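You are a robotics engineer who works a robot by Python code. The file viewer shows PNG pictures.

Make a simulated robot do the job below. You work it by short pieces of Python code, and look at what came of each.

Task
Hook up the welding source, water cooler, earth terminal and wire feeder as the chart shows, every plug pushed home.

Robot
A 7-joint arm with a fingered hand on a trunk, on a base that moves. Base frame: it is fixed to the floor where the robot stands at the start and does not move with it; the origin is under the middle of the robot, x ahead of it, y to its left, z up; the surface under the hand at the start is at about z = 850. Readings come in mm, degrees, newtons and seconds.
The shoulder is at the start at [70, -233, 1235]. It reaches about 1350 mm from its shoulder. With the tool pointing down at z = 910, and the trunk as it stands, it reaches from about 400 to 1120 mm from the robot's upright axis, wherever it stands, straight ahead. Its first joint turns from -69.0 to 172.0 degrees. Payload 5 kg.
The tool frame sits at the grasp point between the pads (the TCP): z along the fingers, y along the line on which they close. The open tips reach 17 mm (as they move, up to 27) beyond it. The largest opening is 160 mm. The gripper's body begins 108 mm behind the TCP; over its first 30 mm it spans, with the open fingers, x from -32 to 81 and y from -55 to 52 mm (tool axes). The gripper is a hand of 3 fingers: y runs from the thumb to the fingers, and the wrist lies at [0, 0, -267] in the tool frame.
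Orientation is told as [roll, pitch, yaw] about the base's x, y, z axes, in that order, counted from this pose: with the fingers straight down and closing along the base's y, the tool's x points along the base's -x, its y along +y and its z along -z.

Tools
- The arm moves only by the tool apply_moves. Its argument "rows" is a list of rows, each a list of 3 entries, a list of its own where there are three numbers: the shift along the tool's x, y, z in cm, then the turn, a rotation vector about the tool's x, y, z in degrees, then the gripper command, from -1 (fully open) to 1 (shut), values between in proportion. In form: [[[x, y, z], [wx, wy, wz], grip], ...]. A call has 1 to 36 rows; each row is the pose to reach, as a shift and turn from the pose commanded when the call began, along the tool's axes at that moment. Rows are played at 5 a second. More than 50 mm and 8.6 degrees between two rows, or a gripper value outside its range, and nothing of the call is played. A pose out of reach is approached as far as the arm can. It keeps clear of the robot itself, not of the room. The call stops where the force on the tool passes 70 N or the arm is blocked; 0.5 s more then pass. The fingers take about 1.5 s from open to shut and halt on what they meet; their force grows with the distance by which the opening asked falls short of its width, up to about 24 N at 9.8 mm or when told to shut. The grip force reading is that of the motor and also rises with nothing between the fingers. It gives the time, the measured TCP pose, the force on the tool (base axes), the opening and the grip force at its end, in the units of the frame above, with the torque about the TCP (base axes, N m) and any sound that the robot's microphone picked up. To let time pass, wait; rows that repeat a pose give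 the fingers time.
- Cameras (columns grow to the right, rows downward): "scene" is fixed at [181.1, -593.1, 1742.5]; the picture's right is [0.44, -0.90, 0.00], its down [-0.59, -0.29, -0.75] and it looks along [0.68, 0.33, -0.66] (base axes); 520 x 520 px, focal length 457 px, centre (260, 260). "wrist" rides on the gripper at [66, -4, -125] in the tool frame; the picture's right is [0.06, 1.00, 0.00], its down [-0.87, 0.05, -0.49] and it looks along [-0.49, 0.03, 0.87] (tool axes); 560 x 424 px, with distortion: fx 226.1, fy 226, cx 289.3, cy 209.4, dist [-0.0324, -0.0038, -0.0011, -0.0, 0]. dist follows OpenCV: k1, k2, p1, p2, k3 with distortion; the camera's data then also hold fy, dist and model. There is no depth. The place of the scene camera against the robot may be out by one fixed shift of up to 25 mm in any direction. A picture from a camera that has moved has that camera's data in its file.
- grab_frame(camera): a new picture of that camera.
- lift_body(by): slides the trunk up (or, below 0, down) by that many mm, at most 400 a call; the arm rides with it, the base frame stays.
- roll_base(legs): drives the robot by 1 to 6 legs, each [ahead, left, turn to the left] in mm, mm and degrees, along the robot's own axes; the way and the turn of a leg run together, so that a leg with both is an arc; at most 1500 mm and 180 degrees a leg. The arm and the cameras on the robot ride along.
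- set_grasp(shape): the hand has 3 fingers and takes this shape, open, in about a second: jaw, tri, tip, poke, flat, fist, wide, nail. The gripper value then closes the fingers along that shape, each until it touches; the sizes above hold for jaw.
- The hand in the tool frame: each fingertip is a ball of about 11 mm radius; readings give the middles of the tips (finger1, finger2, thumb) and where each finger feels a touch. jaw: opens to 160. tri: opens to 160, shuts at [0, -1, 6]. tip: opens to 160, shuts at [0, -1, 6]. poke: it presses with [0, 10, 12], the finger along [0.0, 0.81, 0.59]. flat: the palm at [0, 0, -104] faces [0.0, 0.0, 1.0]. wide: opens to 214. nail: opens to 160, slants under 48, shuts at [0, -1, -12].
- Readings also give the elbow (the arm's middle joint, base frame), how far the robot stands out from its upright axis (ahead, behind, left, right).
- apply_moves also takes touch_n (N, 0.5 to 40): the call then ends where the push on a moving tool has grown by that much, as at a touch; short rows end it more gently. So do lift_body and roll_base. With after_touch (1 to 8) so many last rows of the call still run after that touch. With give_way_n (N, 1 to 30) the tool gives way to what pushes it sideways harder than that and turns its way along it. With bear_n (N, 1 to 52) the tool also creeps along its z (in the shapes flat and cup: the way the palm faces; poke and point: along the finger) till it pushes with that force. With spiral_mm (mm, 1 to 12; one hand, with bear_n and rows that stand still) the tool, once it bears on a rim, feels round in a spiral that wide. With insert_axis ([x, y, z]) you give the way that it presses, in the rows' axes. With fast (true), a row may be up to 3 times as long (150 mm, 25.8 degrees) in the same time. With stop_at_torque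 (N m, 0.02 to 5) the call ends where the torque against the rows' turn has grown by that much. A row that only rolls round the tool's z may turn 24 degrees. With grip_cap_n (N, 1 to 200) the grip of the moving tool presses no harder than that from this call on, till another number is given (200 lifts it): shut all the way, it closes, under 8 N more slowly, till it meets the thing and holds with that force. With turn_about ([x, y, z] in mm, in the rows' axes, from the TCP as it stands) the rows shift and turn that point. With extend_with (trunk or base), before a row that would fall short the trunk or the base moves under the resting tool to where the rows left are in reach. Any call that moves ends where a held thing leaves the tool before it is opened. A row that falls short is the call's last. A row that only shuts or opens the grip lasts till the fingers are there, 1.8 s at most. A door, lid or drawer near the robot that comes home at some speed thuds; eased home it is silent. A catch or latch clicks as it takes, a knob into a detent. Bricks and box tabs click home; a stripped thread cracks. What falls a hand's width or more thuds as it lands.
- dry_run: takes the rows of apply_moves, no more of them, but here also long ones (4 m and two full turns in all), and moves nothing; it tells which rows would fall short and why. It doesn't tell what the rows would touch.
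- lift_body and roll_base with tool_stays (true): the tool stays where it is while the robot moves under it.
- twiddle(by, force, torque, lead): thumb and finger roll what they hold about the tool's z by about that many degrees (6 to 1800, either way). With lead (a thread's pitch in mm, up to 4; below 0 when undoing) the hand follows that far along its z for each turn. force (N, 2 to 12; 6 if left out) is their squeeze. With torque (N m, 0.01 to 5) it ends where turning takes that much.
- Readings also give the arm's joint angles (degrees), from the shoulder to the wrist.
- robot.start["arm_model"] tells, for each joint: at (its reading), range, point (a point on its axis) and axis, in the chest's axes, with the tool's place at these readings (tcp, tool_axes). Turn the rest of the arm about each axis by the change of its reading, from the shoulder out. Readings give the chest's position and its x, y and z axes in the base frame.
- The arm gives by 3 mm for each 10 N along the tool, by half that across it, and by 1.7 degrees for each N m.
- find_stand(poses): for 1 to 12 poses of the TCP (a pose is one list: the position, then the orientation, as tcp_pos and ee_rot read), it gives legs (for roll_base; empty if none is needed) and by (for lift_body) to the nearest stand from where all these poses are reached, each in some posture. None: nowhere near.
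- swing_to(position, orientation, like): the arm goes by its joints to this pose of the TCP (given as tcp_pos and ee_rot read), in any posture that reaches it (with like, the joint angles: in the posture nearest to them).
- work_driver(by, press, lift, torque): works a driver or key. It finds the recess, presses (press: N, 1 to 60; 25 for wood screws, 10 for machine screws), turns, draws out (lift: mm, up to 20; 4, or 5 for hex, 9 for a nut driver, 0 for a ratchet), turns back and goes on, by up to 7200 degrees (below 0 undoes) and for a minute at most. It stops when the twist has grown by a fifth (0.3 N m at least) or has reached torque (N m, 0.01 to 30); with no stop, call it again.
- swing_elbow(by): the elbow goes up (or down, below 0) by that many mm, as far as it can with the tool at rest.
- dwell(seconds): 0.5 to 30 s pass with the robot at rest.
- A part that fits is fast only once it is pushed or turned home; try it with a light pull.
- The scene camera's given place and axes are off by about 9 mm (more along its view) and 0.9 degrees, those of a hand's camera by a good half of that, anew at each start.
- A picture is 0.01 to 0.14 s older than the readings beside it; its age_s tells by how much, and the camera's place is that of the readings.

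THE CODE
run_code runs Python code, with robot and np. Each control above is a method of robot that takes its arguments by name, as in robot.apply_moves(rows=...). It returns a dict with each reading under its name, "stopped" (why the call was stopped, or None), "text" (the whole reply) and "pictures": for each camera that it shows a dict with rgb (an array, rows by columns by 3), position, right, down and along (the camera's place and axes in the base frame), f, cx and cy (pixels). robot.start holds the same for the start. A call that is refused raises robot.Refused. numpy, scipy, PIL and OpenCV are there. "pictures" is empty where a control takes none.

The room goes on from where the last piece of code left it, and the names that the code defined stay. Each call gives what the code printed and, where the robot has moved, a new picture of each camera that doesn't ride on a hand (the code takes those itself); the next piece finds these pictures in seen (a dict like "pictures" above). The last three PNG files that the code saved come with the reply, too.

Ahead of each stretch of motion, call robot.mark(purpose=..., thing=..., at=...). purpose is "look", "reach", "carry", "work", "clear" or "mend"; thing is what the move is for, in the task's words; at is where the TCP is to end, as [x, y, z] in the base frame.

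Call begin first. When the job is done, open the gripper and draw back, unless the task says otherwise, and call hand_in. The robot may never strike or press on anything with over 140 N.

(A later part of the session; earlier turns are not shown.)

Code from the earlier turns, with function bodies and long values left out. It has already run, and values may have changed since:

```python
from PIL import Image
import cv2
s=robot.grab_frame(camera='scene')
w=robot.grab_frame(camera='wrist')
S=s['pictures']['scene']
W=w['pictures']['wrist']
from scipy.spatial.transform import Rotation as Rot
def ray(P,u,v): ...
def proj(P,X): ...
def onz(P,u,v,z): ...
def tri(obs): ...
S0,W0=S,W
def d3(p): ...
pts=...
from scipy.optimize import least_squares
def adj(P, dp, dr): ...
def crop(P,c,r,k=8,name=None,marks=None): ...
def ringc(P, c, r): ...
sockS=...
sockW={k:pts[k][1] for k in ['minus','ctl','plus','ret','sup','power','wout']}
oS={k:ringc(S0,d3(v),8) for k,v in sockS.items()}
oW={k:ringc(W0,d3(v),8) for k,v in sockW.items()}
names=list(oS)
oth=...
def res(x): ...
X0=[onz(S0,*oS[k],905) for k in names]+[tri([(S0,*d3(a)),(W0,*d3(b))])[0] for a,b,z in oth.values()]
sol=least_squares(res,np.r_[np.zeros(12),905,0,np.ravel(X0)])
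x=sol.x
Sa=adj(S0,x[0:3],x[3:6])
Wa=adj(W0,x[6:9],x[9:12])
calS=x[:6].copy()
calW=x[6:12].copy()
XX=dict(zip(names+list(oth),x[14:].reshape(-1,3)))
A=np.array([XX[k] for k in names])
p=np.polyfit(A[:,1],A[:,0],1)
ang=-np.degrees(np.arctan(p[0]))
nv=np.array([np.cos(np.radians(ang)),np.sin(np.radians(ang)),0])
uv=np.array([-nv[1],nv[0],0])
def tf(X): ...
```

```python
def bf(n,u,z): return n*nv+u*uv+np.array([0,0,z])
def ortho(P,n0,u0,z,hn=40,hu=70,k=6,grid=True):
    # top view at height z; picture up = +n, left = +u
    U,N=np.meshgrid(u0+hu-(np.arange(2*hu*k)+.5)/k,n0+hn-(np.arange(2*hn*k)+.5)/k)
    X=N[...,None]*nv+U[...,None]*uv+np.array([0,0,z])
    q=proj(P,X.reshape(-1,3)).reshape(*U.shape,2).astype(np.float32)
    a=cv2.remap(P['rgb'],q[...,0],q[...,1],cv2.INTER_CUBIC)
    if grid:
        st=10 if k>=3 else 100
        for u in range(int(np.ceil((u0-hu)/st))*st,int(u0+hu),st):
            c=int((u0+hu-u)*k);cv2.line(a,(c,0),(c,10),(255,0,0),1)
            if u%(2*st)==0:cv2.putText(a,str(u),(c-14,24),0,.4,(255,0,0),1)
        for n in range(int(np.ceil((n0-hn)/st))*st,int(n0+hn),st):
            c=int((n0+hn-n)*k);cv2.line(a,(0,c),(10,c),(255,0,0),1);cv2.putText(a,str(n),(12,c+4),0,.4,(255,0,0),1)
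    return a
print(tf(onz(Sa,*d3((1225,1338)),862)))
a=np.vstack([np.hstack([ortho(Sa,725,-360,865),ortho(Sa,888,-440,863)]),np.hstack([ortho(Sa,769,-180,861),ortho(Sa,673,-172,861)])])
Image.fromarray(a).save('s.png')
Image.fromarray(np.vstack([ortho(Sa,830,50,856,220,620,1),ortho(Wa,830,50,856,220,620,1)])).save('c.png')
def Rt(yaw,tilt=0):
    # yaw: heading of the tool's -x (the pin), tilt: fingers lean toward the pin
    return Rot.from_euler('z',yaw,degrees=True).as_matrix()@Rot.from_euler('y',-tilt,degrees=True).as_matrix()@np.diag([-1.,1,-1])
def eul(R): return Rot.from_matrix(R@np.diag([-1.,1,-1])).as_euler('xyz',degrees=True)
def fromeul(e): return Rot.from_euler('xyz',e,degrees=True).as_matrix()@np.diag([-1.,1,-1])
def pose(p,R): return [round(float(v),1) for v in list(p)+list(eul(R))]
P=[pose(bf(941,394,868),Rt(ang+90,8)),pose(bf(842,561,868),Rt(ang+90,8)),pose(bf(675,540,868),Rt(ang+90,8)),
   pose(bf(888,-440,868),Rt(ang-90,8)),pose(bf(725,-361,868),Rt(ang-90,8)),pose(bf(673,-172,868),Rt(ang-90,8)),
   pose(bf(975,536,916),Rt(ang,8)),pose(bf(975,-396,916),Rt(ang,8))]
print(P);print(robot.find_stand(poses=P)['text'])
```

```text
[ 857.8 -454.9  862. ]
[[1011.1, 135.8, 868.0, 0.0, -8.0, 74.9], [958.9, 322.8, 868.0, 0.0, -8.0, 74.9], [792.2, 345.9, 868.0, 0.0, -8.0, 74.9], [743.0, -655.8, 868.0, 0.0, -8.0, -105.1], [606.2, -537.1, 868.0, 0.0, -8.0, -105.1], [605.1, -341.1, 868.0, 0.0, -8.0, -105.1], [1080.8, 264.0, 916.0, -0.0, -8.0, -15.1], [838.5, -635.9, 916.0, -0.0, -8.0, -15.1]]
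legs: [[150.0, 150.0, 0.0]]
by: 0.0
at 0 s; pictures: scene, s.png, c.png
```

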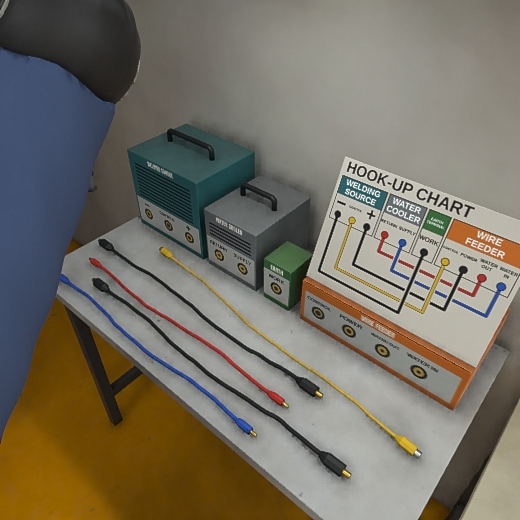

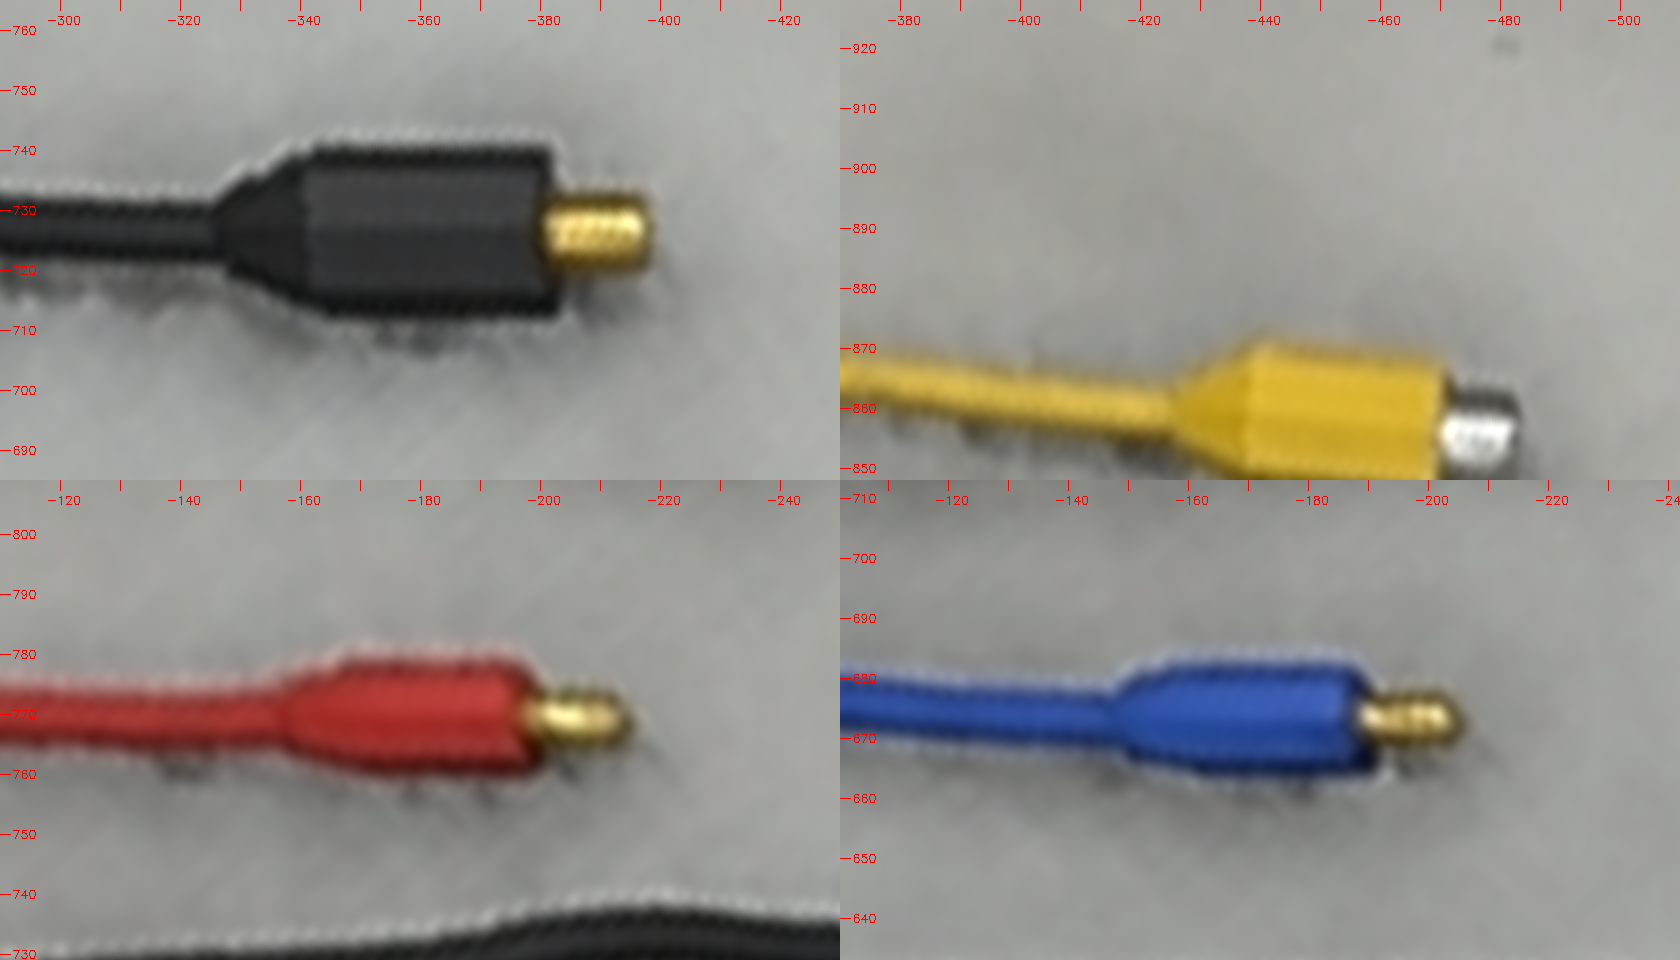

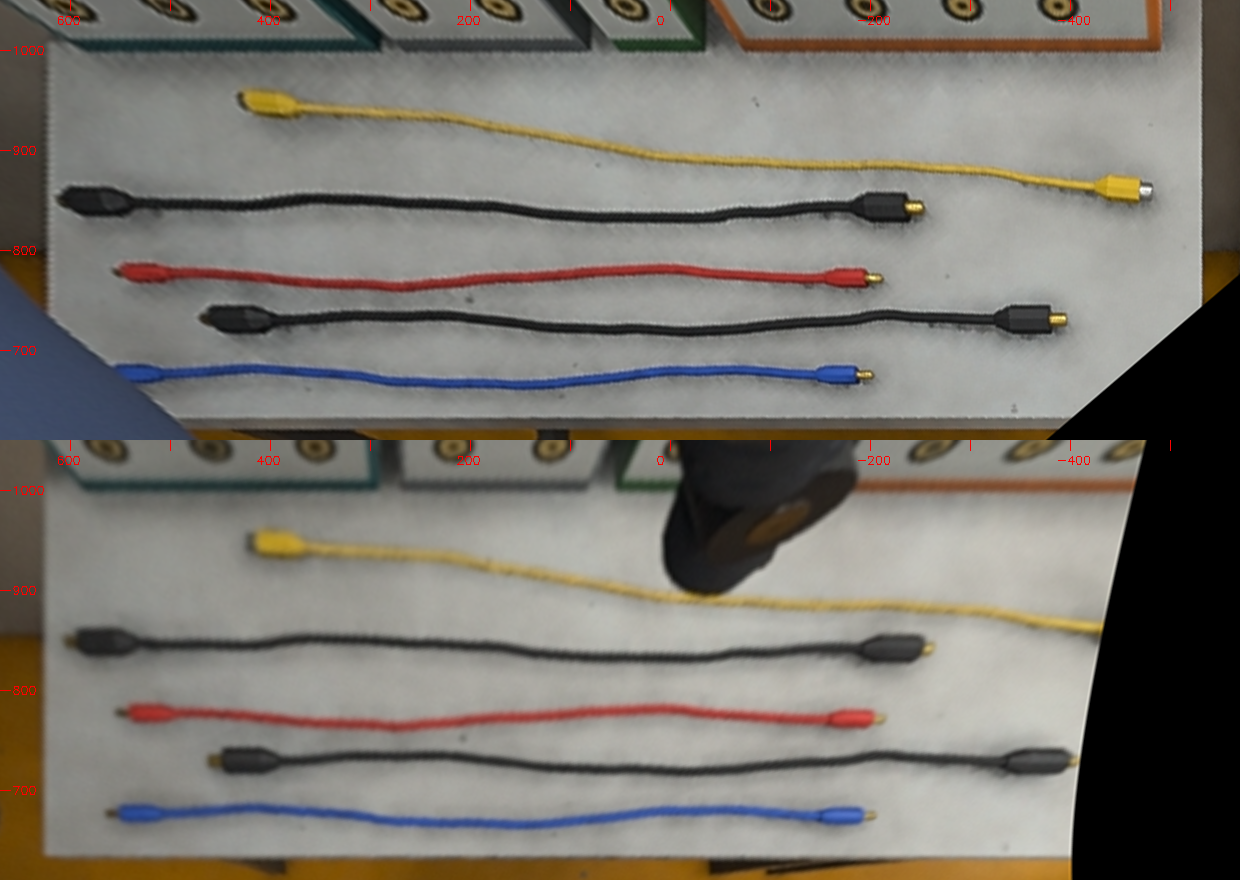

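```python
AM=robot.start['arm_model']
q0=np.array(AM['at']);lim=np.array(AM['range']);JP=np.array(AM['point']);JA=np.array(AM['axis']);JA/=np.linalg.norm(JA,axis=1)[:,None]
T0=np.array(AM['tcp']);R0=np.array(AM['tool_axes']).T
def fk(q,all=False):
    R=np.eye(3);t=np.zeros(3);ps=[]
    for i in range(7):
        ps.append(R@JP[i]+t)
        Ri=Rot.from_rotvec(JA[i]*np.radians(q[i]-q0[i])).as_matrix()
        t=t+R@(JP[i]-Ri@JP[i]);R=R@Ri
    return (R@T0+t,R@R0,ps) if all else (R@T0+t,R@R0)
mid=lim.mean(1);half=(lim[:,1]-lim[:,0])/2
def ik(p,R,stand,qi):
    Rb=Rot.from_euler('z',stand[2],degrees=True).as_matrix();c=np.array([stand[0],stand[1],1234.5+stand[3]])+Rb@[8,0,0]
    pc=Rb.T@(p-c);Rc=Rb.T@R
    def f(q):
        t,Rr=fk(q);return np.r_[t-pc,Rot.from_matrix(Rc.T@Rr).as_rotvec()*300,((q-mid)/half)**3*1.0]
    s=least_squares(f,np.clip(qi,lim[:,0]+.1,lim[:,1]-.1),bounds=(lim[:,0],lim[:,1]),max_nfev=60)
    return s.x,np.linalg.norm(s.fun[:6]),Rb@fk(s.x,True)[2][3]+c
PP=[(bf(941,394,875),90),(bf(975,440,925),0),(bf(858,-455,875),-90),(bf(975,-126,925),0),(bf(842,561,875),90),(bf(975,536,925),0),(bf(675,540,875),90),(bf(673,-172,875),-90),(bf(725,-361,875),-90),(bf(975,-396,925),0)]
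for st in [(150,150,0,0),(*bf(200,200,0)[:2],ang,0),(*bf(200,200,0)[:2],ang,150),(*bf(200,200,0)[:2],ang,280),(*bf(200,100,0)[:2],0,150),(*bf(230,60,0)[:2],0,250)]:
    print(np.array(st));q=q0
    for p,y in PP:
        q,e,el=ik(p,Rt(ang+y,10),st,q);print('  ',q,round(e,1),'margin',round(np.min(half-abs(q-mid))),el)
```

```text
[150 150   0   0]
   [ 103.9   21.4 -114.4   88.   -60.9   15.1   -6.3] 0.0 margin 23 [ 745.8 -254.2 1351.5]
   [ 109.3    9.9 -118.5   81.1  -67.3   12.9   86. ] 0.0 margin 17 [ 755.5 -145.3 1406. ]
   [ 137.7   81.6 -147.    93.8  -84.    -3.2  114.4] 12.4 margin 0 [ 315.2 -633.6 1291.5]
   [ 116.5   63.3 -121.7  102.7  -74.     1.9   52.7] 0.0 margin 10 [ 482.7 -568.3 1345.1]
   [ 103.6    6.7 -112.4   85.9  -59.8   14.2    6.8] 0.0 margin 24 [ 771.8 -111.8 1356.3]
   [ 108.6   -0.6 -120.6   69.6  -66.4   18.1   86.1] 0.0 margin 18 [ 760.4  -43.1 1398.2]
   [ 106.3    6.9 -110.6  107.3  -58.3    6.    25.8] 0.0 margin 26 [ 765.3 -113.6 1382.5]
   [ 126.8   61.3 -140.6  144.   -84.    -7.8 -172. ] 71.4 margin 0 [ 472.2 -562.3 1387.8]
   [ 123.6   65.7 -147.   133.3  -84.   -19.3 -172. ] 194.0 margin 0 [ 448.2 -584.2 1349.5]
   [ 120.7   33.1 -147.   144.   -84.   -36.5 -172. ] 540.8 margin 0 [ 652.3 -370.5 1456.3]
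[245.1 141.1 -15.1   0. ]
   [ 104.5    6.4 -111.6   92.9  -59.    14.1   -1.3] 0.0 margin 25 [ 776.5 -269.9 1364.9]
   [ 111.9   -5.3 -115.5   86.1  -64.1   13.8   91.9] 0.0 margin 18 [ 780.9 -153.1 1430.4]
   [ 119.1   70.3 -129.4  101.6  -81.6   -1.7  118.5] 0.0 margin 2 [ 314.1 -654.2 1321.8]
   [ 114.9   49.  -120.8  109.1  -68.6    3.3   58. ] 0.0 margin 15 [ 501.9 -584.2 1386. ]
   [ 104.    -8.8 -108.    89.3  -59.7   12.7   10.8] 0.0 margin 14 [ 804.  -123.  1359.7]
   [ 110.2  -14.9 -114.4   74.2  -66.2   16.9   90.5] 0.0 margin 8 [ 789.8  -60.7 1407.5]
   [ 106.5   -9.7 -105.4  109.4  -58.6    4.8   29.9] 0.0 margin 13 [ 798.2 -112.2 1384. ]
   [ 114.2   48.3 -125.8  144.   -84.    -4.7 -172. ] 59.1 margin 0 [ 508.9 -582.3 1380.5]
   [ 124.3   51.7 -147.   142.1  -84.   -20.5 -172. ] 155.6 margin 0 [ 450.9 -596.9 1416.7]
   [ 119.7   15.5 -147.   144.   -84.   -39.3 -172. ] 486.7 margin 0 [ 694.4 -353.6 1481.3]
[245.1 141.1 -15.1 150. ]
   [  90.3    6.  -110.4   87.2  -59.7    3.    -8.3] 0.0 margin 24 [ 792.2 -270.  1377.4]
   [  97.2   -5.4 -114.4   81.7  -65.7    0.9   87.8] 0.0 margin 18 [ 812.2 -161.3 1442.1]
   [  92.7   70.5 -113.5   96.7  -73.6  -10.3  116.2] 0.0 margin 10 [ 333.6 -658.4 1382.7]
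   [  96.7   50.  -113.5  105.3  -65.3   -8.5   53.9] 0.0 margin 19 [ 522.6 -595.4 1418.1]
   [  88.6   -9.2 -108.3   83.3  -61.8    0.4    2.9] 0.0 margin 14 [ 817.3 -122.9 1362.2]
   [  95.1  -15.  -113.    69.2  -67.9    3.4   85.8] 0.0 margin 8 [ 816.1  -66.7 1420.7]
   [  89.3  -10.1 -109.3  103.4  -62.    -8.6   21.7] 0.0 margin 13 [ 817.8 -114.6 1368.8]
   [ 108.5   36.8 -147.   138.8  -64.8  -23.8 -172. ] 57.9 margin 0 [ 604.7 -526.1 1504.7]
   [ 105.8   48.6 -147.   133.2  -79.6  -33.6 -172. ] 152.2 margin 0 [ 516.4 -593.8 1462.4]
   [ 104.1   24.8 -147.   133.3  -84.   -54.5 -172. ] 489.0 margin 0 [ 691.7 -442.8 1484. ]
[245.1 141.1 -15.1 280. ]
   [  77.     5.3 -106.9   78.   -60.1   -5.7  -18.2] 0.0 margin 24 [ 778.6 -258.8 1380.7]
   [  83.5   -5.4 -111.6   73.5  -66.2  -10.    79.9] 0.0 margin 18 [ 810.2 -159.9 1440.9]
   [  71.2   67.2 -100.1   88.8  -66.2  -15.8  111.3] 0.0 margin 18 [ 353.2 -648.7 1429.8]
   [  79.8   49.1 -104.8   98.3  -61.7  -16.9   46.6] 0.0 margin 22 [ 525.8 -588.6 1438.4]
   [  73.9   -9.2 -105.4   73.6  -63.1  -10.1   -8.6] 0.0 margin 14 [ 794.9 -116.4 1356. ]
   [  77.8  -14.4 -103.9   58.9  -71.9  -13.9   73.7] 0.0 margin 9 [ 804.4  -67.3 1396. ]
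   [  73.3   -8.4 -109.5   94.3  -63.8  -19.5    9.8] 0.0 margin 15 [ 792.1 -124.5 1347.6]
   [  93.5   32.6 -147.   128.4  -62.3  -32.4 -172. ] 69.8 margin 0 [ 649.5 -502.9 1516.2]
   [  91.9   43.2 -147.   122.4  -73.1  -39.9 -172. ] 159.3 margin 0 [ 569.2 -568.1 1500.5]
   [  73.9   35.6 -147.   102.8  -84.  -100.2 -172. ] 477.7 margin 0 [ 601.5 -516.  1358.1]
[219.1  44.6   0.  150. ]
   [  90.3   14.7 -110.5   88.6  -59.6    1.2   -0.8] 0.0 margin 24 [ 844.3 -295.1 1377.6]
   [  98.2    2.3 -117.3   81.5  -65.2    2.2   95. ] 0.0 margin 19 [ 850.9 -175.2 1451.1]
   [ 64.3  87.5 -83.6 109.2 -78.2 -15.2 126.7] 0.0 margin 6 [ 349.5 -746.1 1363.8]
   [  97.    62.2 -113.6  114.1  -68.7  -12.8   65.1] 0.0 margin 15 [ 584.4 -667.  1408.6]
   [  89.2   -2.1 -109.2   80.8  -61.     1.     8.8] 0.0 margin 21 [ 851.8 -130.7 1367.8]
   [  94.1   -6.9 -112.9   66.7  -69.9    3.1   90.1] 0.0 margin 14 [ 844.9  -85.  1413.1]
   [  90.3   -4.6 -110.1   99.3  -61.    -7.4   27.6] 0.0 margin 18 [ 849.1 -106.8 1377.9]
   [  88.2   62.2 -118.4  142.9  -84.   -23.7 -172. ] 11.8 margin 0 [ 582.3 -668.2 1360.6]
   [ 107.7   65.8 -147.   139.5  -82.3  -32.3 -172. ] 106.0 margin 0 [ 538.7 -690.3 1433.3]
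   [ 107.2   28.2 -147.   144.   -84.   -40.6 -172. ] 448.3 margin 0 [ 782.8 -433.8 1507.4]
[237.7  -1.9   0.  250. ]
   [  80.1   10.4 -107.4   81.8  -59.6   -6.    -4.4] 0.0 margin 24 [ 859.6 -299.1 1380.5]
   [  85.9   -1.  -111.    73.7  -68.8   -7.9   90.9] 0.0 margin 15 [ 869.3 -188.1 1434.4]
   [ 55.5  83.2 -86.3 109.4 -68.7 -21.  129.8] 0.0 margin 15 [ 397.8 -786.3 1430.1]
   [  82.9   58.4 -108.1  112.7  -64.9  -21.5   66.5] 0.0 margin 19 [ 631.8 -692.5 1436. ]
   [  77.1   -6.5 -104.6   70.8  -63.3   -8.     1.5] 0.0 margin 17 [ 848.9 -133.6 1354.8]
   [  82.8  -11.4 -108.    56.8  -71.4   -6.7   84.8] 0.0 margin 12 [ 848.6  -87.1 1408.3]
   [  77.6   -8.5 -108.5   89.3  -63.5  -15.6   20.7] 0.0 margin 15 [ 845.8 -115.1 1357.4]
   [  94.5   44.1 -147.   136.5  -56.5  -32.1 -172. ] 0.4 margin 0 [ 729.2 -609.3 1489.1]
   [  94.1   57.7 -147.   133.7  -71.3  -38.5 -172. ] 88.9 margin 0 [ 629.1 -697.1 1478.8]
   [  85.2   38.4 -147.   126.2  -84.   -70.7 -172. ] 413.1 margin 0 [ 759.6 -565.8 1418.9]
at 0 s; pictures: none, as the robot has not moved
```

```python
out=[]
for n_ in (60,120,180):
  for u_ in (50,150,250):
    for h in (ang,0):
      for l in (100,200,280):
        st=(*bf(n_,u_,0)[:2],h,l);ms=[]
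        for p,y in PP:
            q,e,el=ik(p,Rt(ang+y,10),st,np.array([90,30,-110,90,-65,0,75-y*.7]));ms.append(np.min(half-abs(q-mid)) if e<1 else -e)
        out.append((min(ms),n_,u_,h,l,np.round(ms)))
out.sort(key=lambda t:-t[0])
for o in out[:12]:print(o)
```

```text
(np.float64(16.436480010628827), 180, 250, 0, 280, array([25., 20., 24., 23., 25., 19., 24., 16., 32., 28.]))
(np.float64(15.341747018305583), 120, 250, 0, 280, array([25., 20., 22., 23., 25., 19., 24., 15., 25., 27.]))
(np.float64(14.973789098885533), 60, 250, 0, 280, array([25., 20., 21., 23., 24., 18., 25., 15., 21., 25.]))
(np.float64(13.38251531635703), 60, 150, 0, 280, array([24., 18., 18., 22., 23., 14., 24., 13., 17., 25.]))
(np.float64(12.907052277717682), 120, 150, 0, 280, array([25., 19., 19., 22., 23., 16., 23., 13., 18., 25.]))
(np.float64(12.613203251640883), 180, 250, np.float64(-15.071670274021068), 280, array([24., 19., 19., 23., 19., 13., 20., 14., 17., 24.]))
(np.float64(10.798374244114953), 120, 250, np.float64(-15.071670274021068), 200, array([24., 19., 15., 21., 18., 11., 20., 12., 12., 21.]))
(np.float64(10.674178899912988), 180, 250, np.float64(-15.071670274021068), 200, array([24., 19., 14., 20., 19., 13., 19., 11., 11., 20.]))
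(np.float64(10.283931881553258), 120, 250, np.float64(-15.071670274021068), 280, array([24., 18., 18., 23., 17., 10., 21., 14., 17., 24.]))
(np.float64(9.748230862912905), 60, 150, 0, 200, array([24., 18., 13., 19., 23., 15., 24., 10., 10., 20.]))
(np.float64(8.994703695681835), 180, 150, 0, 280, array([25., 19., 20., 22., 23., 17., 23.,  9., 21., 26.]))
(np.float64(8.63579254919604), 60, 250, 0, 200, array([24., 19., 14., 19., 24., 18., 25.,  9., 13., 20.]))
at 0 s; pictures: none, as the robot has not moved
```

```python
for p_ in [(1630,0),(1679,40),(835,15),(775,0),(900,0),(1679,510),(1540,655),(1200,710)]:
    print(p_,onz(Wa,*d3(p_),0),onz(Wa,*d3(p_),300))
th=np.linspace(0,2*np.pi,60)
a=W0['rgb'].copy()
for c,col in (((0,0),(0,255,0)),((220,200),(255,0,255))):
    q=proj(Wa,np.stack([c[0]+280*np.cos(th),c[1]+280*np.sin(th),0*th],1))
    cv2.polylines(a,[q.astype(np.int32)],False,col,1)
Image.fromarray(a).resize((1120,848)).save('w.png')
```

```text
(1630, 0) [  84.6 1389.8   -0. ] [ 196.4 1121.2  300. ]
(1679, 40) [ 122.  1518.3    0. ] [ 225.9 1222.9  300. ]
(835, 15) [266.1  22.    0. ] [340.1  38.2 300. ]
(775, 0) [252.5 -77.1   0. ] [329.3 -40.2 300. ]
(900, 0) [238.9 127.2   0. ] [318.5 121.5 300. ]
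(1679, 510) [ 969.7 2040.1    0. ] [ 897.1 1636.   300. ]
(1540, 655) [1377.  1896.1    0. ] [1219.6 1522.   300. ]
(1200, 710) [1600.  1041.8    0. ] [1396.1  845.6  300. ]
at 0 s; pictures: w.png
```

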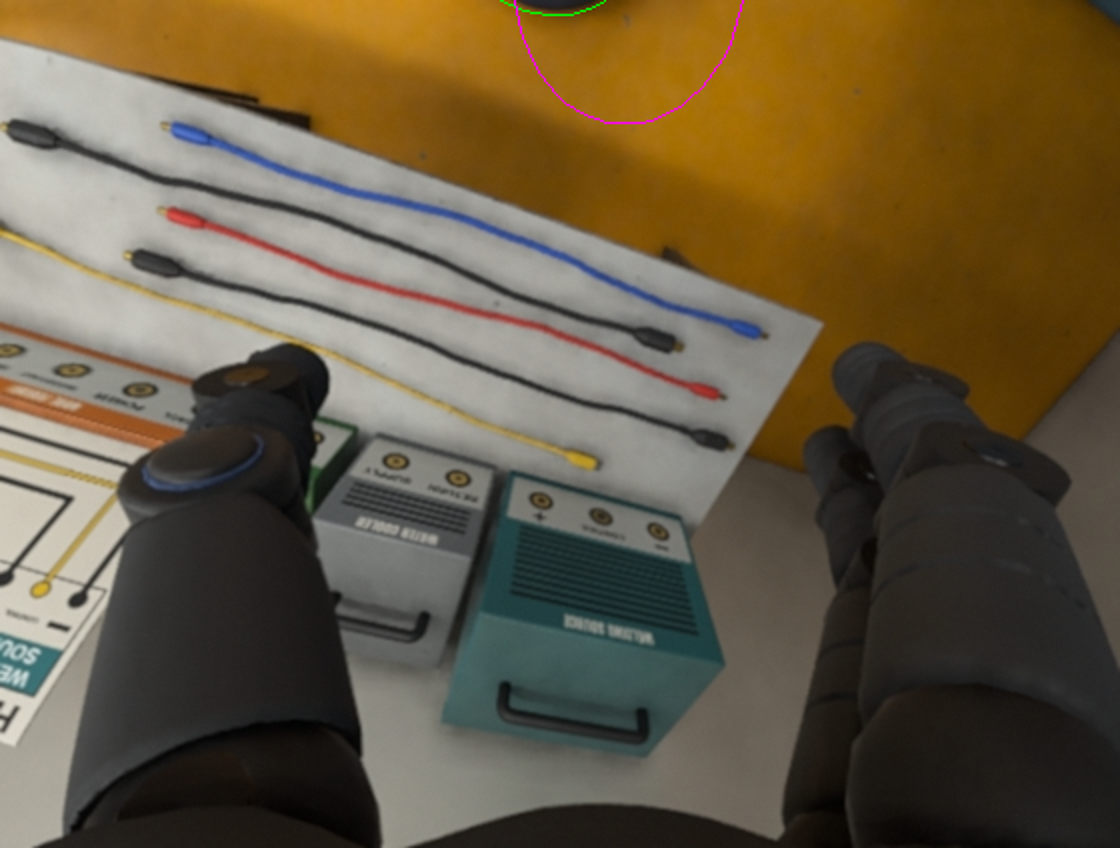

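```python
robot.mark(purpose='reach',thing='yellow control lead, left plug',at=[1008,136,872])
r=robot.roll_base(legs=[[215,200,0]]);print(r['text'])
views=[]
def look():
    P=robot.grab_frame(camera='wrist')['pictures']['wrist'];views.append(P);return P
W1=look()
r=robot.lift_body(by=260,tool_stays=True);print(r['text'])
W2=look()
Image.fromarray(W2['rgb']).resize((1680,1272),Image.LANCZOS).save('w.png')
```

```text
clock: 2.6
tcp_pos: [904.9, 298.2, 1316.2]
ee_rot: [0.2, 0.1, -0.5]
ft_force: [-0.2, 1.0, 0.0]
wrist_torque: [-0.03, -0.04, 0.03]
opening: 159.9
gripper_force: 0.0
shape: jaw
fingertips: [[14.8, 89.4, 5.6], [-15.2, 90.5, 5.4], [-0.5, -91.9, 4.7]]
joint angles: [138.9, 7.4, -107.2, 87.7, -83.7, 48.5, 75.5]
elbow: [662.9, -76.3, 1648.2]
trunk travel left (down, up): [-625.0, 315.0]
robot x, y, heading: [215.1, 200.1, -0.6]
stands out: [748.0, 280.0, 280.0, 355.0]
chest position: [221.6, 197.7, 1235.5]
chest axes: [[1.0, -0.0087, -0.0042], [0.0087, 1.0, 0.0015], [0.0042, -0.0015, 1.0]]
clock: 7.0
tcp_pos: [903.8, 296.2, 1315.8]
ee_rot: [0.2, 0.1, -0.5]
ft_force: [-0.4, -0.6, 0.3]
wrist_torque: [0.02, 0.0, 0.01]
opening: 159.9
gripper_force: 0.0
shape: jaw
fingertips: [[14.8, 89.4, 5.6], [-15.2, 90.5, 5.4], [-0.5, -91.9, 4.7]]
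joint angles: [121.8, 10.3, -108.7, 102.9, -70.6, 27.5, 92.1]
elbow: [763.1, -104.0, 1774.9]
trunk travel left (down, up): [-885.0, 55.0]
robot x, y, heading: [215.0, 199.9, -0.6]
stands out: [739.0, 280.0, 280.0, 379.0]
chest position: [224.6, 196.9, 1491.6]
chest axes: [[1.0, -0.0088, -0.0047], [0.0088, 1.0, 0.0018], [0.0047, -0.0018, 1.0]]
at 7 s; pictures: scene, w.png
```

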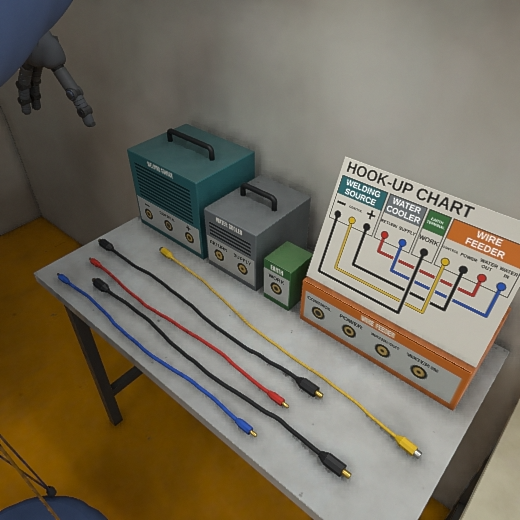

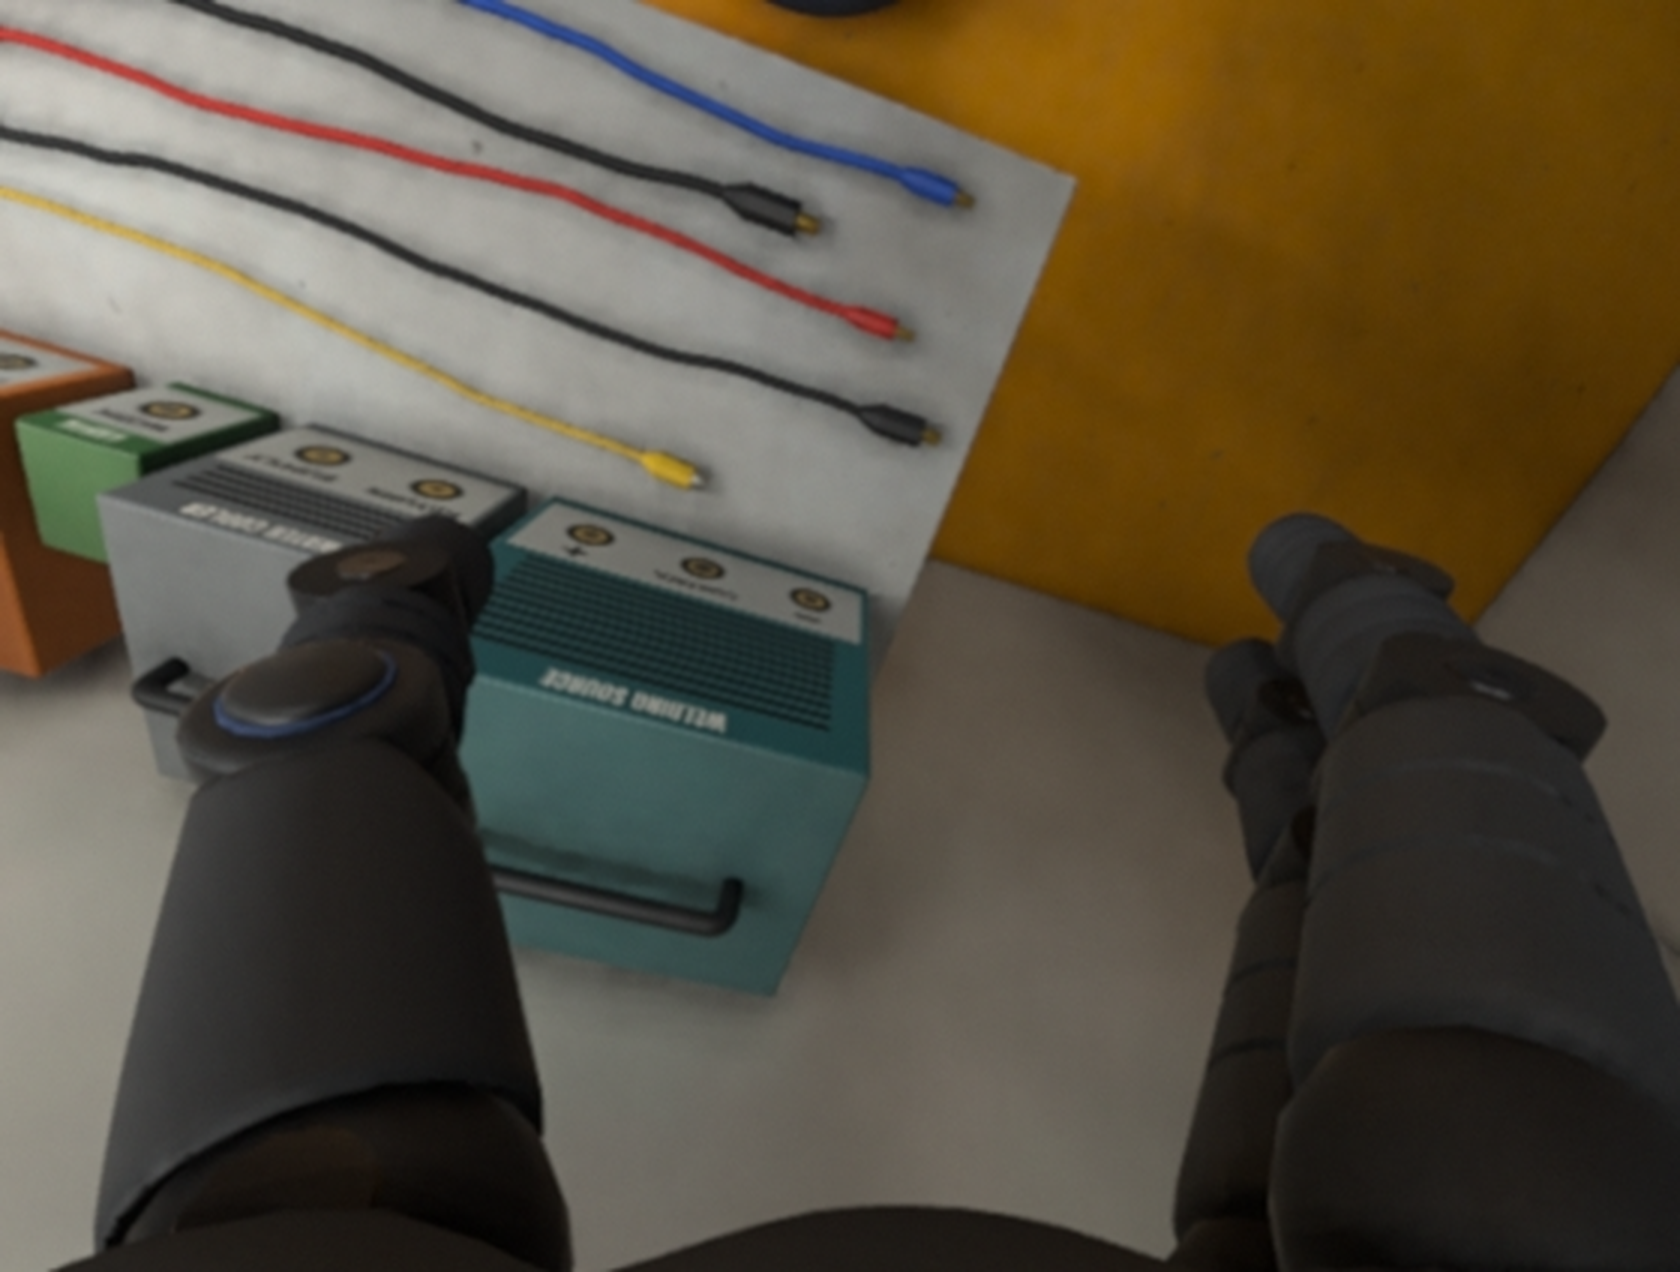

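```python
from scipy.interpolate import PchipInterpolator
from scipy.spatial.transform import RotationSpline, Slerp
st={'r':r,'g':-1.0}
def cur():
    r=st['r'];return np.array(r['tcp_pos'],float),fromeul(r['ee_rot'])
def brief(r):
    p=np.array(r['tcp_pos']);e=r['ee_rot']
    print('t',r['clock'],'nuz',tf(p),'rot',e,'F nuz',tf(np.array(r['ft_force'])),'T',r['wrist_torque'],'open',r['opening'],'gf',r['gripper_force'],'stopped',r['stopped'])
    std=('clock','tcp_pos','ee_rot','ft_force','wrist_torque','opening','gripper_force','shape','elbow','trunk travel','robot x','stands out','chest')
    for l in r['text'].split('\n'):
        if not l.startswith(std):print('   ',l)
def G(op): return float(np.clip(1-2*op/160,-1,1))
def mkrows(wps,step=42,rstep=7.5,ease=True,base=None):
    p0,R0_=base if base else cur()
    ps=[p0]+[np.array(w[0],float) for w in wps];Rs=[R0_]+[w[1] for w in wps];gs=[st['g']]
    for w in wps: gs.append(w[2] if len(w)>2 and w[2] is not None else gs[-1])
    rv=np.array([Rot.from_matrix(R0_.T@R).as_rotvec() for R in Rs]);ps=np.array(ps)
    d=[max(np.linalg.norm(ps[i+1]-ps[i])/step,np.degrees(Rot.from_matrix(Rs[i].T@Rs[i+1]).magnitude())/rstep,1e-3) for i in range(len(wps))]
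    s=np.r_[0,np.cumsum(d)];ss=np.linspace(0,s[-1],600)
    if len(wps)>1:
        # interpolate in bench axes so that the way never overshoots a waypoint
        B=np.stack([nv,uv,[0,0,1.]]);pd=PchipInterpolator(s,ps@B.T)(ss)@B
    else: pd=ps[0]+(ps[1]-ps[0])*(ss/s[-1])[:,None]
    Rd=Slerp(s,Rot.from_matrix(Rs))(np.clip(ss,0,s[-1]));gd=np.interp(ss,s,gs)
    m=np.r_[0,np.cumsum(np.maximum(np.linalg.norm(np.diff(pd,axis=0),axis=1)/step,np.degrees((Rd[:-1].inv()*Rd[1:]).magnitude())/rstep)+1e-9)]
    L=m[-1];n=int(np.ceil(L+(1.4 if ease and L>1.5 else 0)));w=np.ones(n)
    if ease and n>=4:w[0]=.55;w[-1]=.35;w[-2]=.75
    t=np.cumsum(w)/w.sum()*L;rows=[]
    for ti in t:
        i=min(np.searchsorted(m,ti-1e-9),599)
        rows.append([(R0_.T@(pd[i]-p0)/10).round(3).tolist(),np.degrees(Rot.from_matrix(R0_.T@Rd[i].as_matrix()).as_rotvec()).round(2).tolist(),round(float(gd[i]),4)])
    return rows
def play(rows,quiet=False,**kw):
    r=robot.apply_moves(rows=rows,**kw);st['r']=r;st['g']=rows[-1][2]
    if not quiet:brief(r)
    return r
def go(wps,step=42,rstep=7.5,ease=True,check=False,**kw):
    rows=mkrows(wps,step,rstep,ease)
    if check:print(len(rows),robot.dry_run(rows=rows)['text'])
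    else:return play(rows,**kw)
def Rr(yaw,tilt,roll):
    # as Rt, then rolled about the level pin axis
    a=np.array([np.cos(np.radians(yaw)),np.sin(np.radians(yaw)),0])
    return Rot.from_rotvec(a*np.radians(roll)).as_matrix()@Rt(yaw,tilt)
r=robot.set_grasp(shape='tri');st['r']=r;brief(r)
Rg=Rr(ang+87,8,-8);print(tf(Rg[:,2]*100))
wp=[(bf(880,392,1010),Rg,G(44))]
go(wp,check=True)
```

```text
t 7.9 nuz [ 795.8  521.  1316.1] rot [0.2, 0.1, -0.5] F nuz [ 0.3 -0.1  0.5] T [0.04, 0.0, 0.01] open 159.9 gf 0.1 stopped None
    fingertips: [[14.8, 89.4, 5.6], [-15.2, 90.5, 5.4], [-0.5, -91.9, 4.7]]
    joint angles: [121.8, 10.3, -108.7, 102.8, -70.6, 27.5, 92.1]
[ 14.5  13.2 -98.1]
12 every row is in reach
fingertips at the last pose, as now bent (base frame): [[863.0, 165.0, 991.0], [871.0, 193.0, 995.0], [1038.0, 123.0, 1020.0]]
at 8 s; pictures: scene
```

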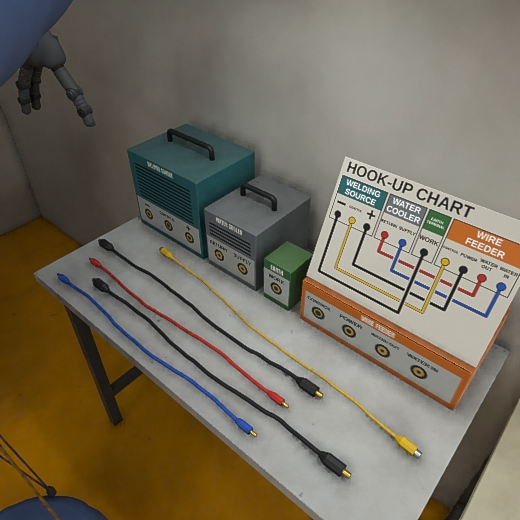

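```python
go([(bf(900,392,975),Rg,G(42))])
W3=look()
Image.fromarray(W3['rgb']).resize((1680,1272),Image.LANCZOS).save('w.png')
def sc(): return adj(robot.grab_frame(camera='scene')['pictures']['scene'],calS[:3],calS[3:])
S3=sc();crop(S3,proj(S3,cur()[0]+[0,0,80]),100,7,'s.png');
```

```text
t 11.5 nuz [899.5 391.3 976.6] rot [-8.0, -7.8, 72.9] F nuz [ 0.1 -0.2  0.2] T [0.0, -0.02, 0.03] open 42.3 gf 0.1 stopped None
    fingertips: [[15.0, 32.0, 5.6], [-15.0, 32.0, 6.4], [0.7, -33.1, 5.6]]
    joint angles: [100.1, 22.7, -125.8, 105.5, -50.1, -8.4, 6.8]
    joints allow a turn about the tool's z of: [170.0, -180.0]
at 12 s; pictures: scene, w.png, s.png
```

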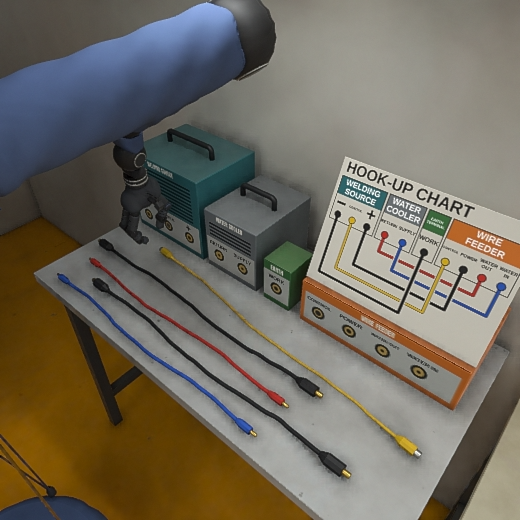

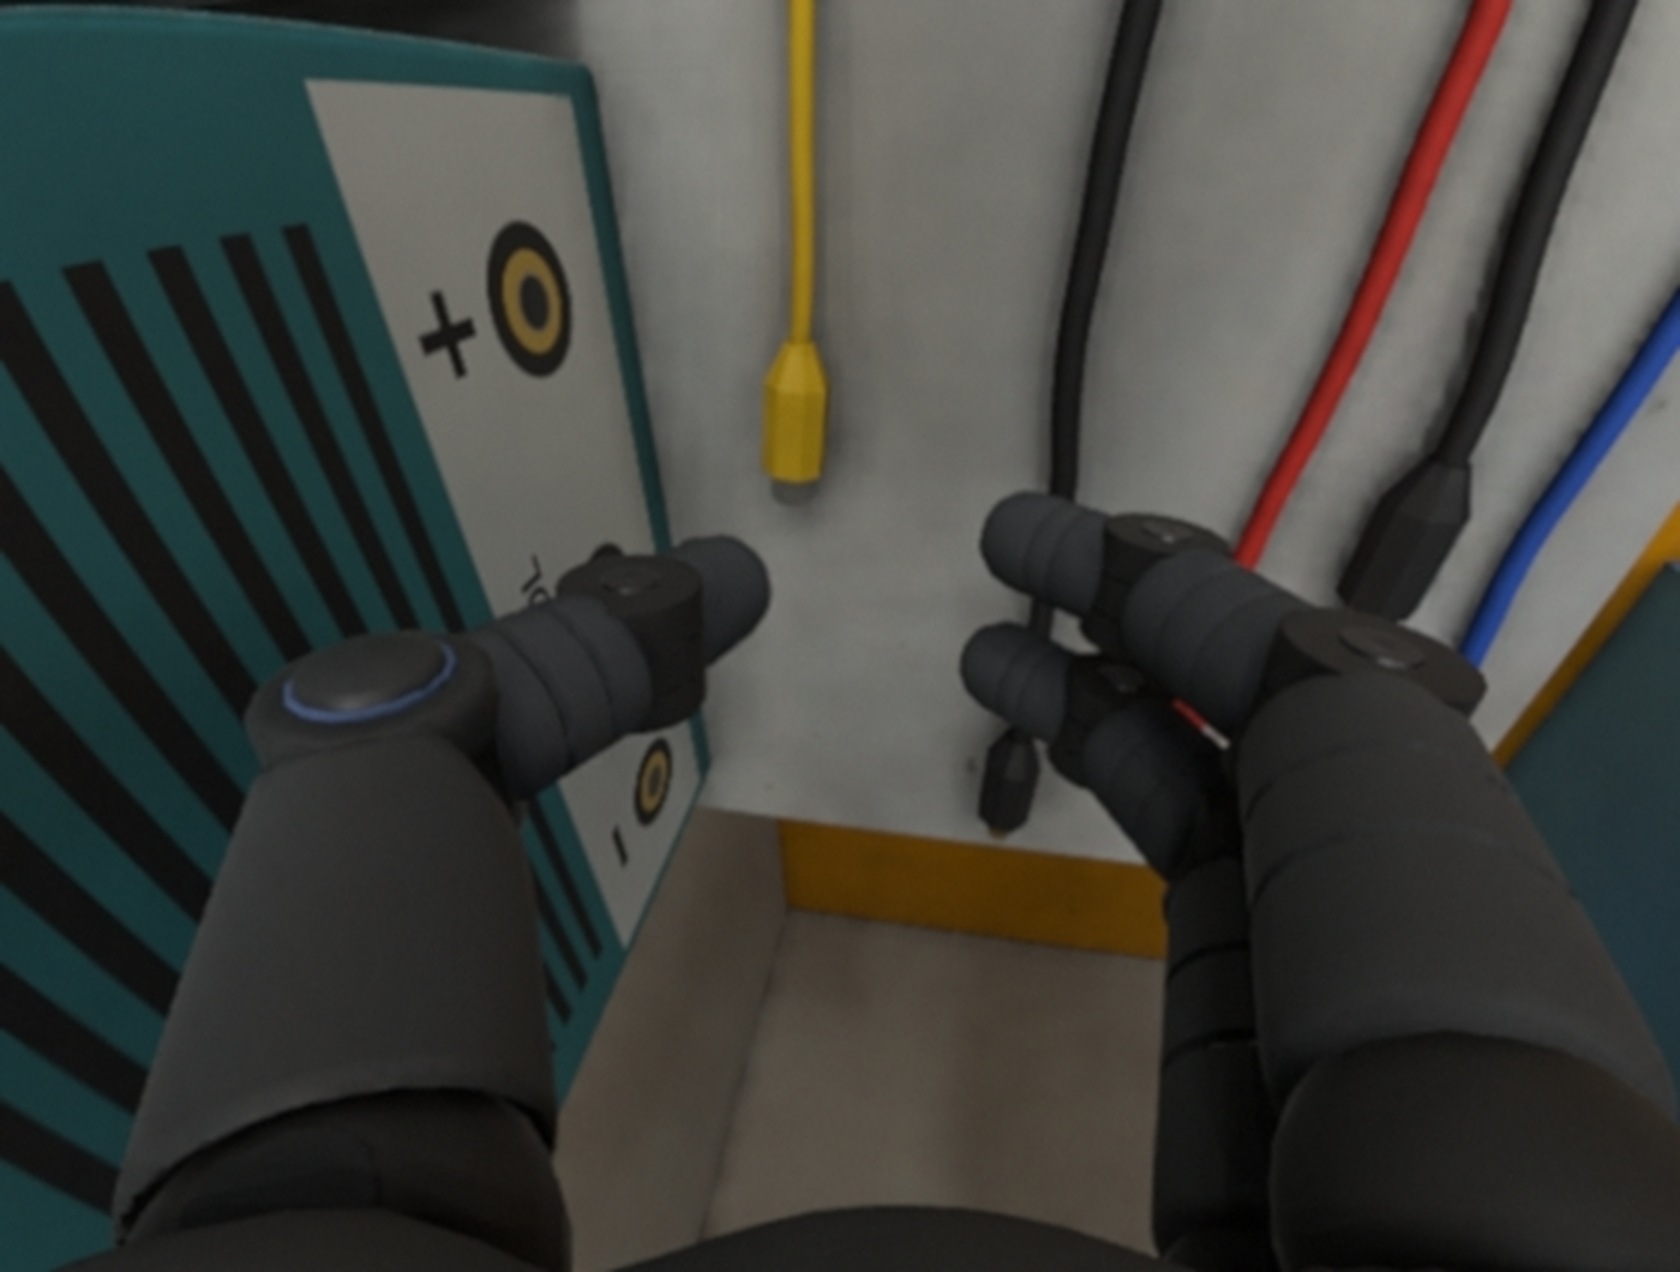

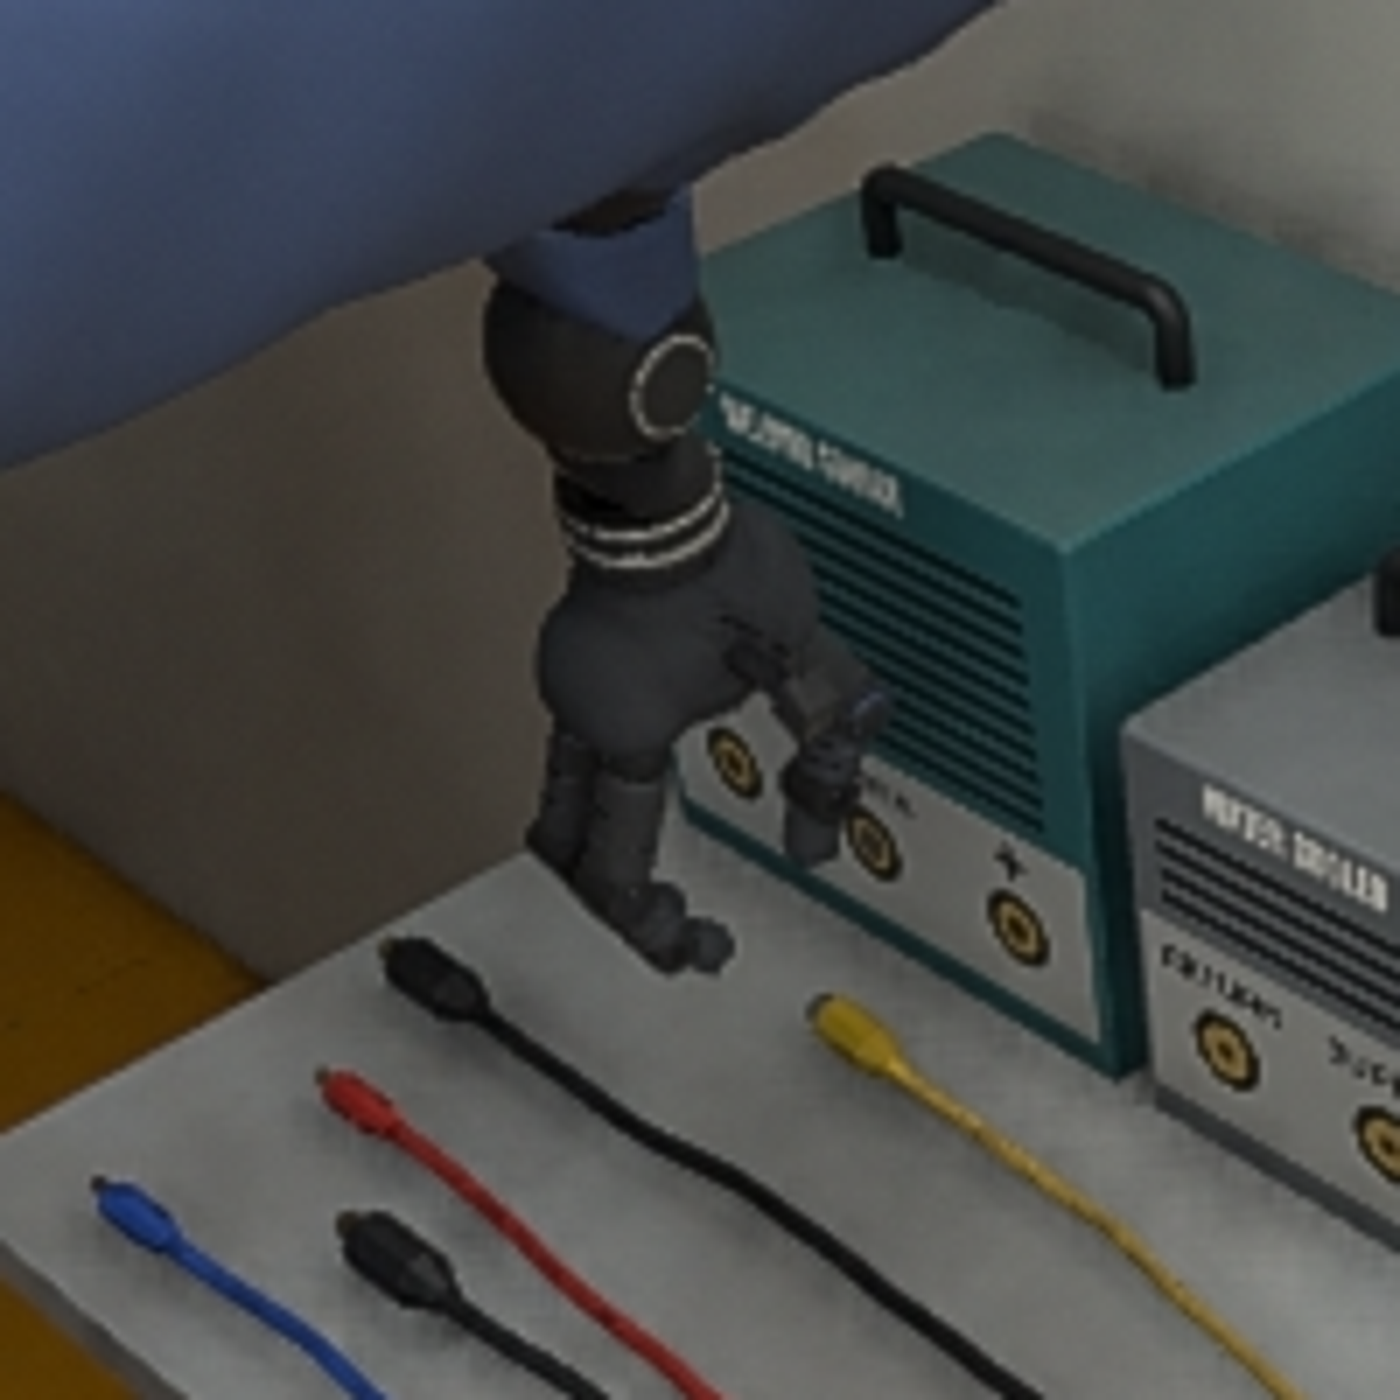

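```python
def WA(P): return adj(P,calW[:3],calW[3:])
p3,R3=cur()
o,d=ray(WA(W3),*d3((370,683)));ot=R3.T@(o-p3);dt=R3.T@d
for xx in (10,14,18):print('knuckle',ot+dt*(xx-ot[0])/dt[0])
for px in ((250,720),(118,1210),(1487,690)):
    o,d=ray(WA(W3),*d3(px));ot=R3.T@(o-p3);dt=R3.T@d;print(px,[ot+dt*(xx-ot[0])/dt[0] for xx in (5,13,28)])
obs=[(W0,k,v) for k,v in oW.items()]
for P,ks in ((W1,['minus','ctl','plus','ret','sup','work']),(W2,['minus','ctl','plus','ret','sup','work'])):
    for k in ks:
        q=proj(WA(P),XX[k]);c=ringc(P,q,9);obs.append((P,k,c));print(k,c-q)
for k,r_ in (('plus',28),('minus',14)):
    q=proj(WA(W3),XX[k]);c=ringc(W3,q,r_);obs.append((W3,k,c));print(k,c-q)
tips=np.array(st['r']['fingertips'])
def circ(P,c,rad):
    d=c-P['position'];D=np.linalg.norm(d);d/=D;a=np.cross(d,[0,0,1.]);a/=np.linalg.norm(a);b=np.cross(d,a)
    return proj(P,c+rad/np.sqrt(1-(rad/D)**2)*(np.cos(th)[:,None]*a+np.sin(th)[:,None]*b))
m=np.vstack([circ(WA(W3),p3+R3@t,11)[::3] for t in tips])
crop(W3,(290,190),90,8,'w.png',m)
Image.fromarray(np.vstack([ortho(WA(W3),942,394,862),ortho(WA(W2),942,394,862)])).save('c.png')
```

```text
knuckle [ 10.  -67.8 -48. ]
knuckle [ 14.  -63.1 -53.5]
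knuckle [ 18.  -58.4 -59. ]
(250, 720) [array([  5. , -84.1, -51.5]), array([ 13. , -73.3, -61.1]), array([ 28. , -53.1, -79.2])]
(118, 1210) [array([   5. ,  -52.2, -106.5]), array([  13. ,  -45.7, -108.9]), array([  28. ,  -33.4, -113.2])]
(1487, 690) [array([  5. , 113.2, -25.9]), array([ 13. ,  97.7, -38.9]), array([ 28. ,  68.8, -63.4])]
minus [ 1.1 -0.4]
ctl [ 1.  -0.3]
plus [ 1.1 -0.5]
ret [ 1.1 -0.6]
sup [ 1.  -0.8]
work [ 1.4 -0.7]
minus [ 1.5 -0.8]
ctl [ 1.3 -0.9]
plus [ 1.2 -1.2]
ret [ 1.3 -1.5]
sup [ 1.4 -1.8]
work [ 1.6 -1.9]
plus [1.8 2.2]
minus [0.2 0.8]
at 12 s; pictures: w.png, c.png
```

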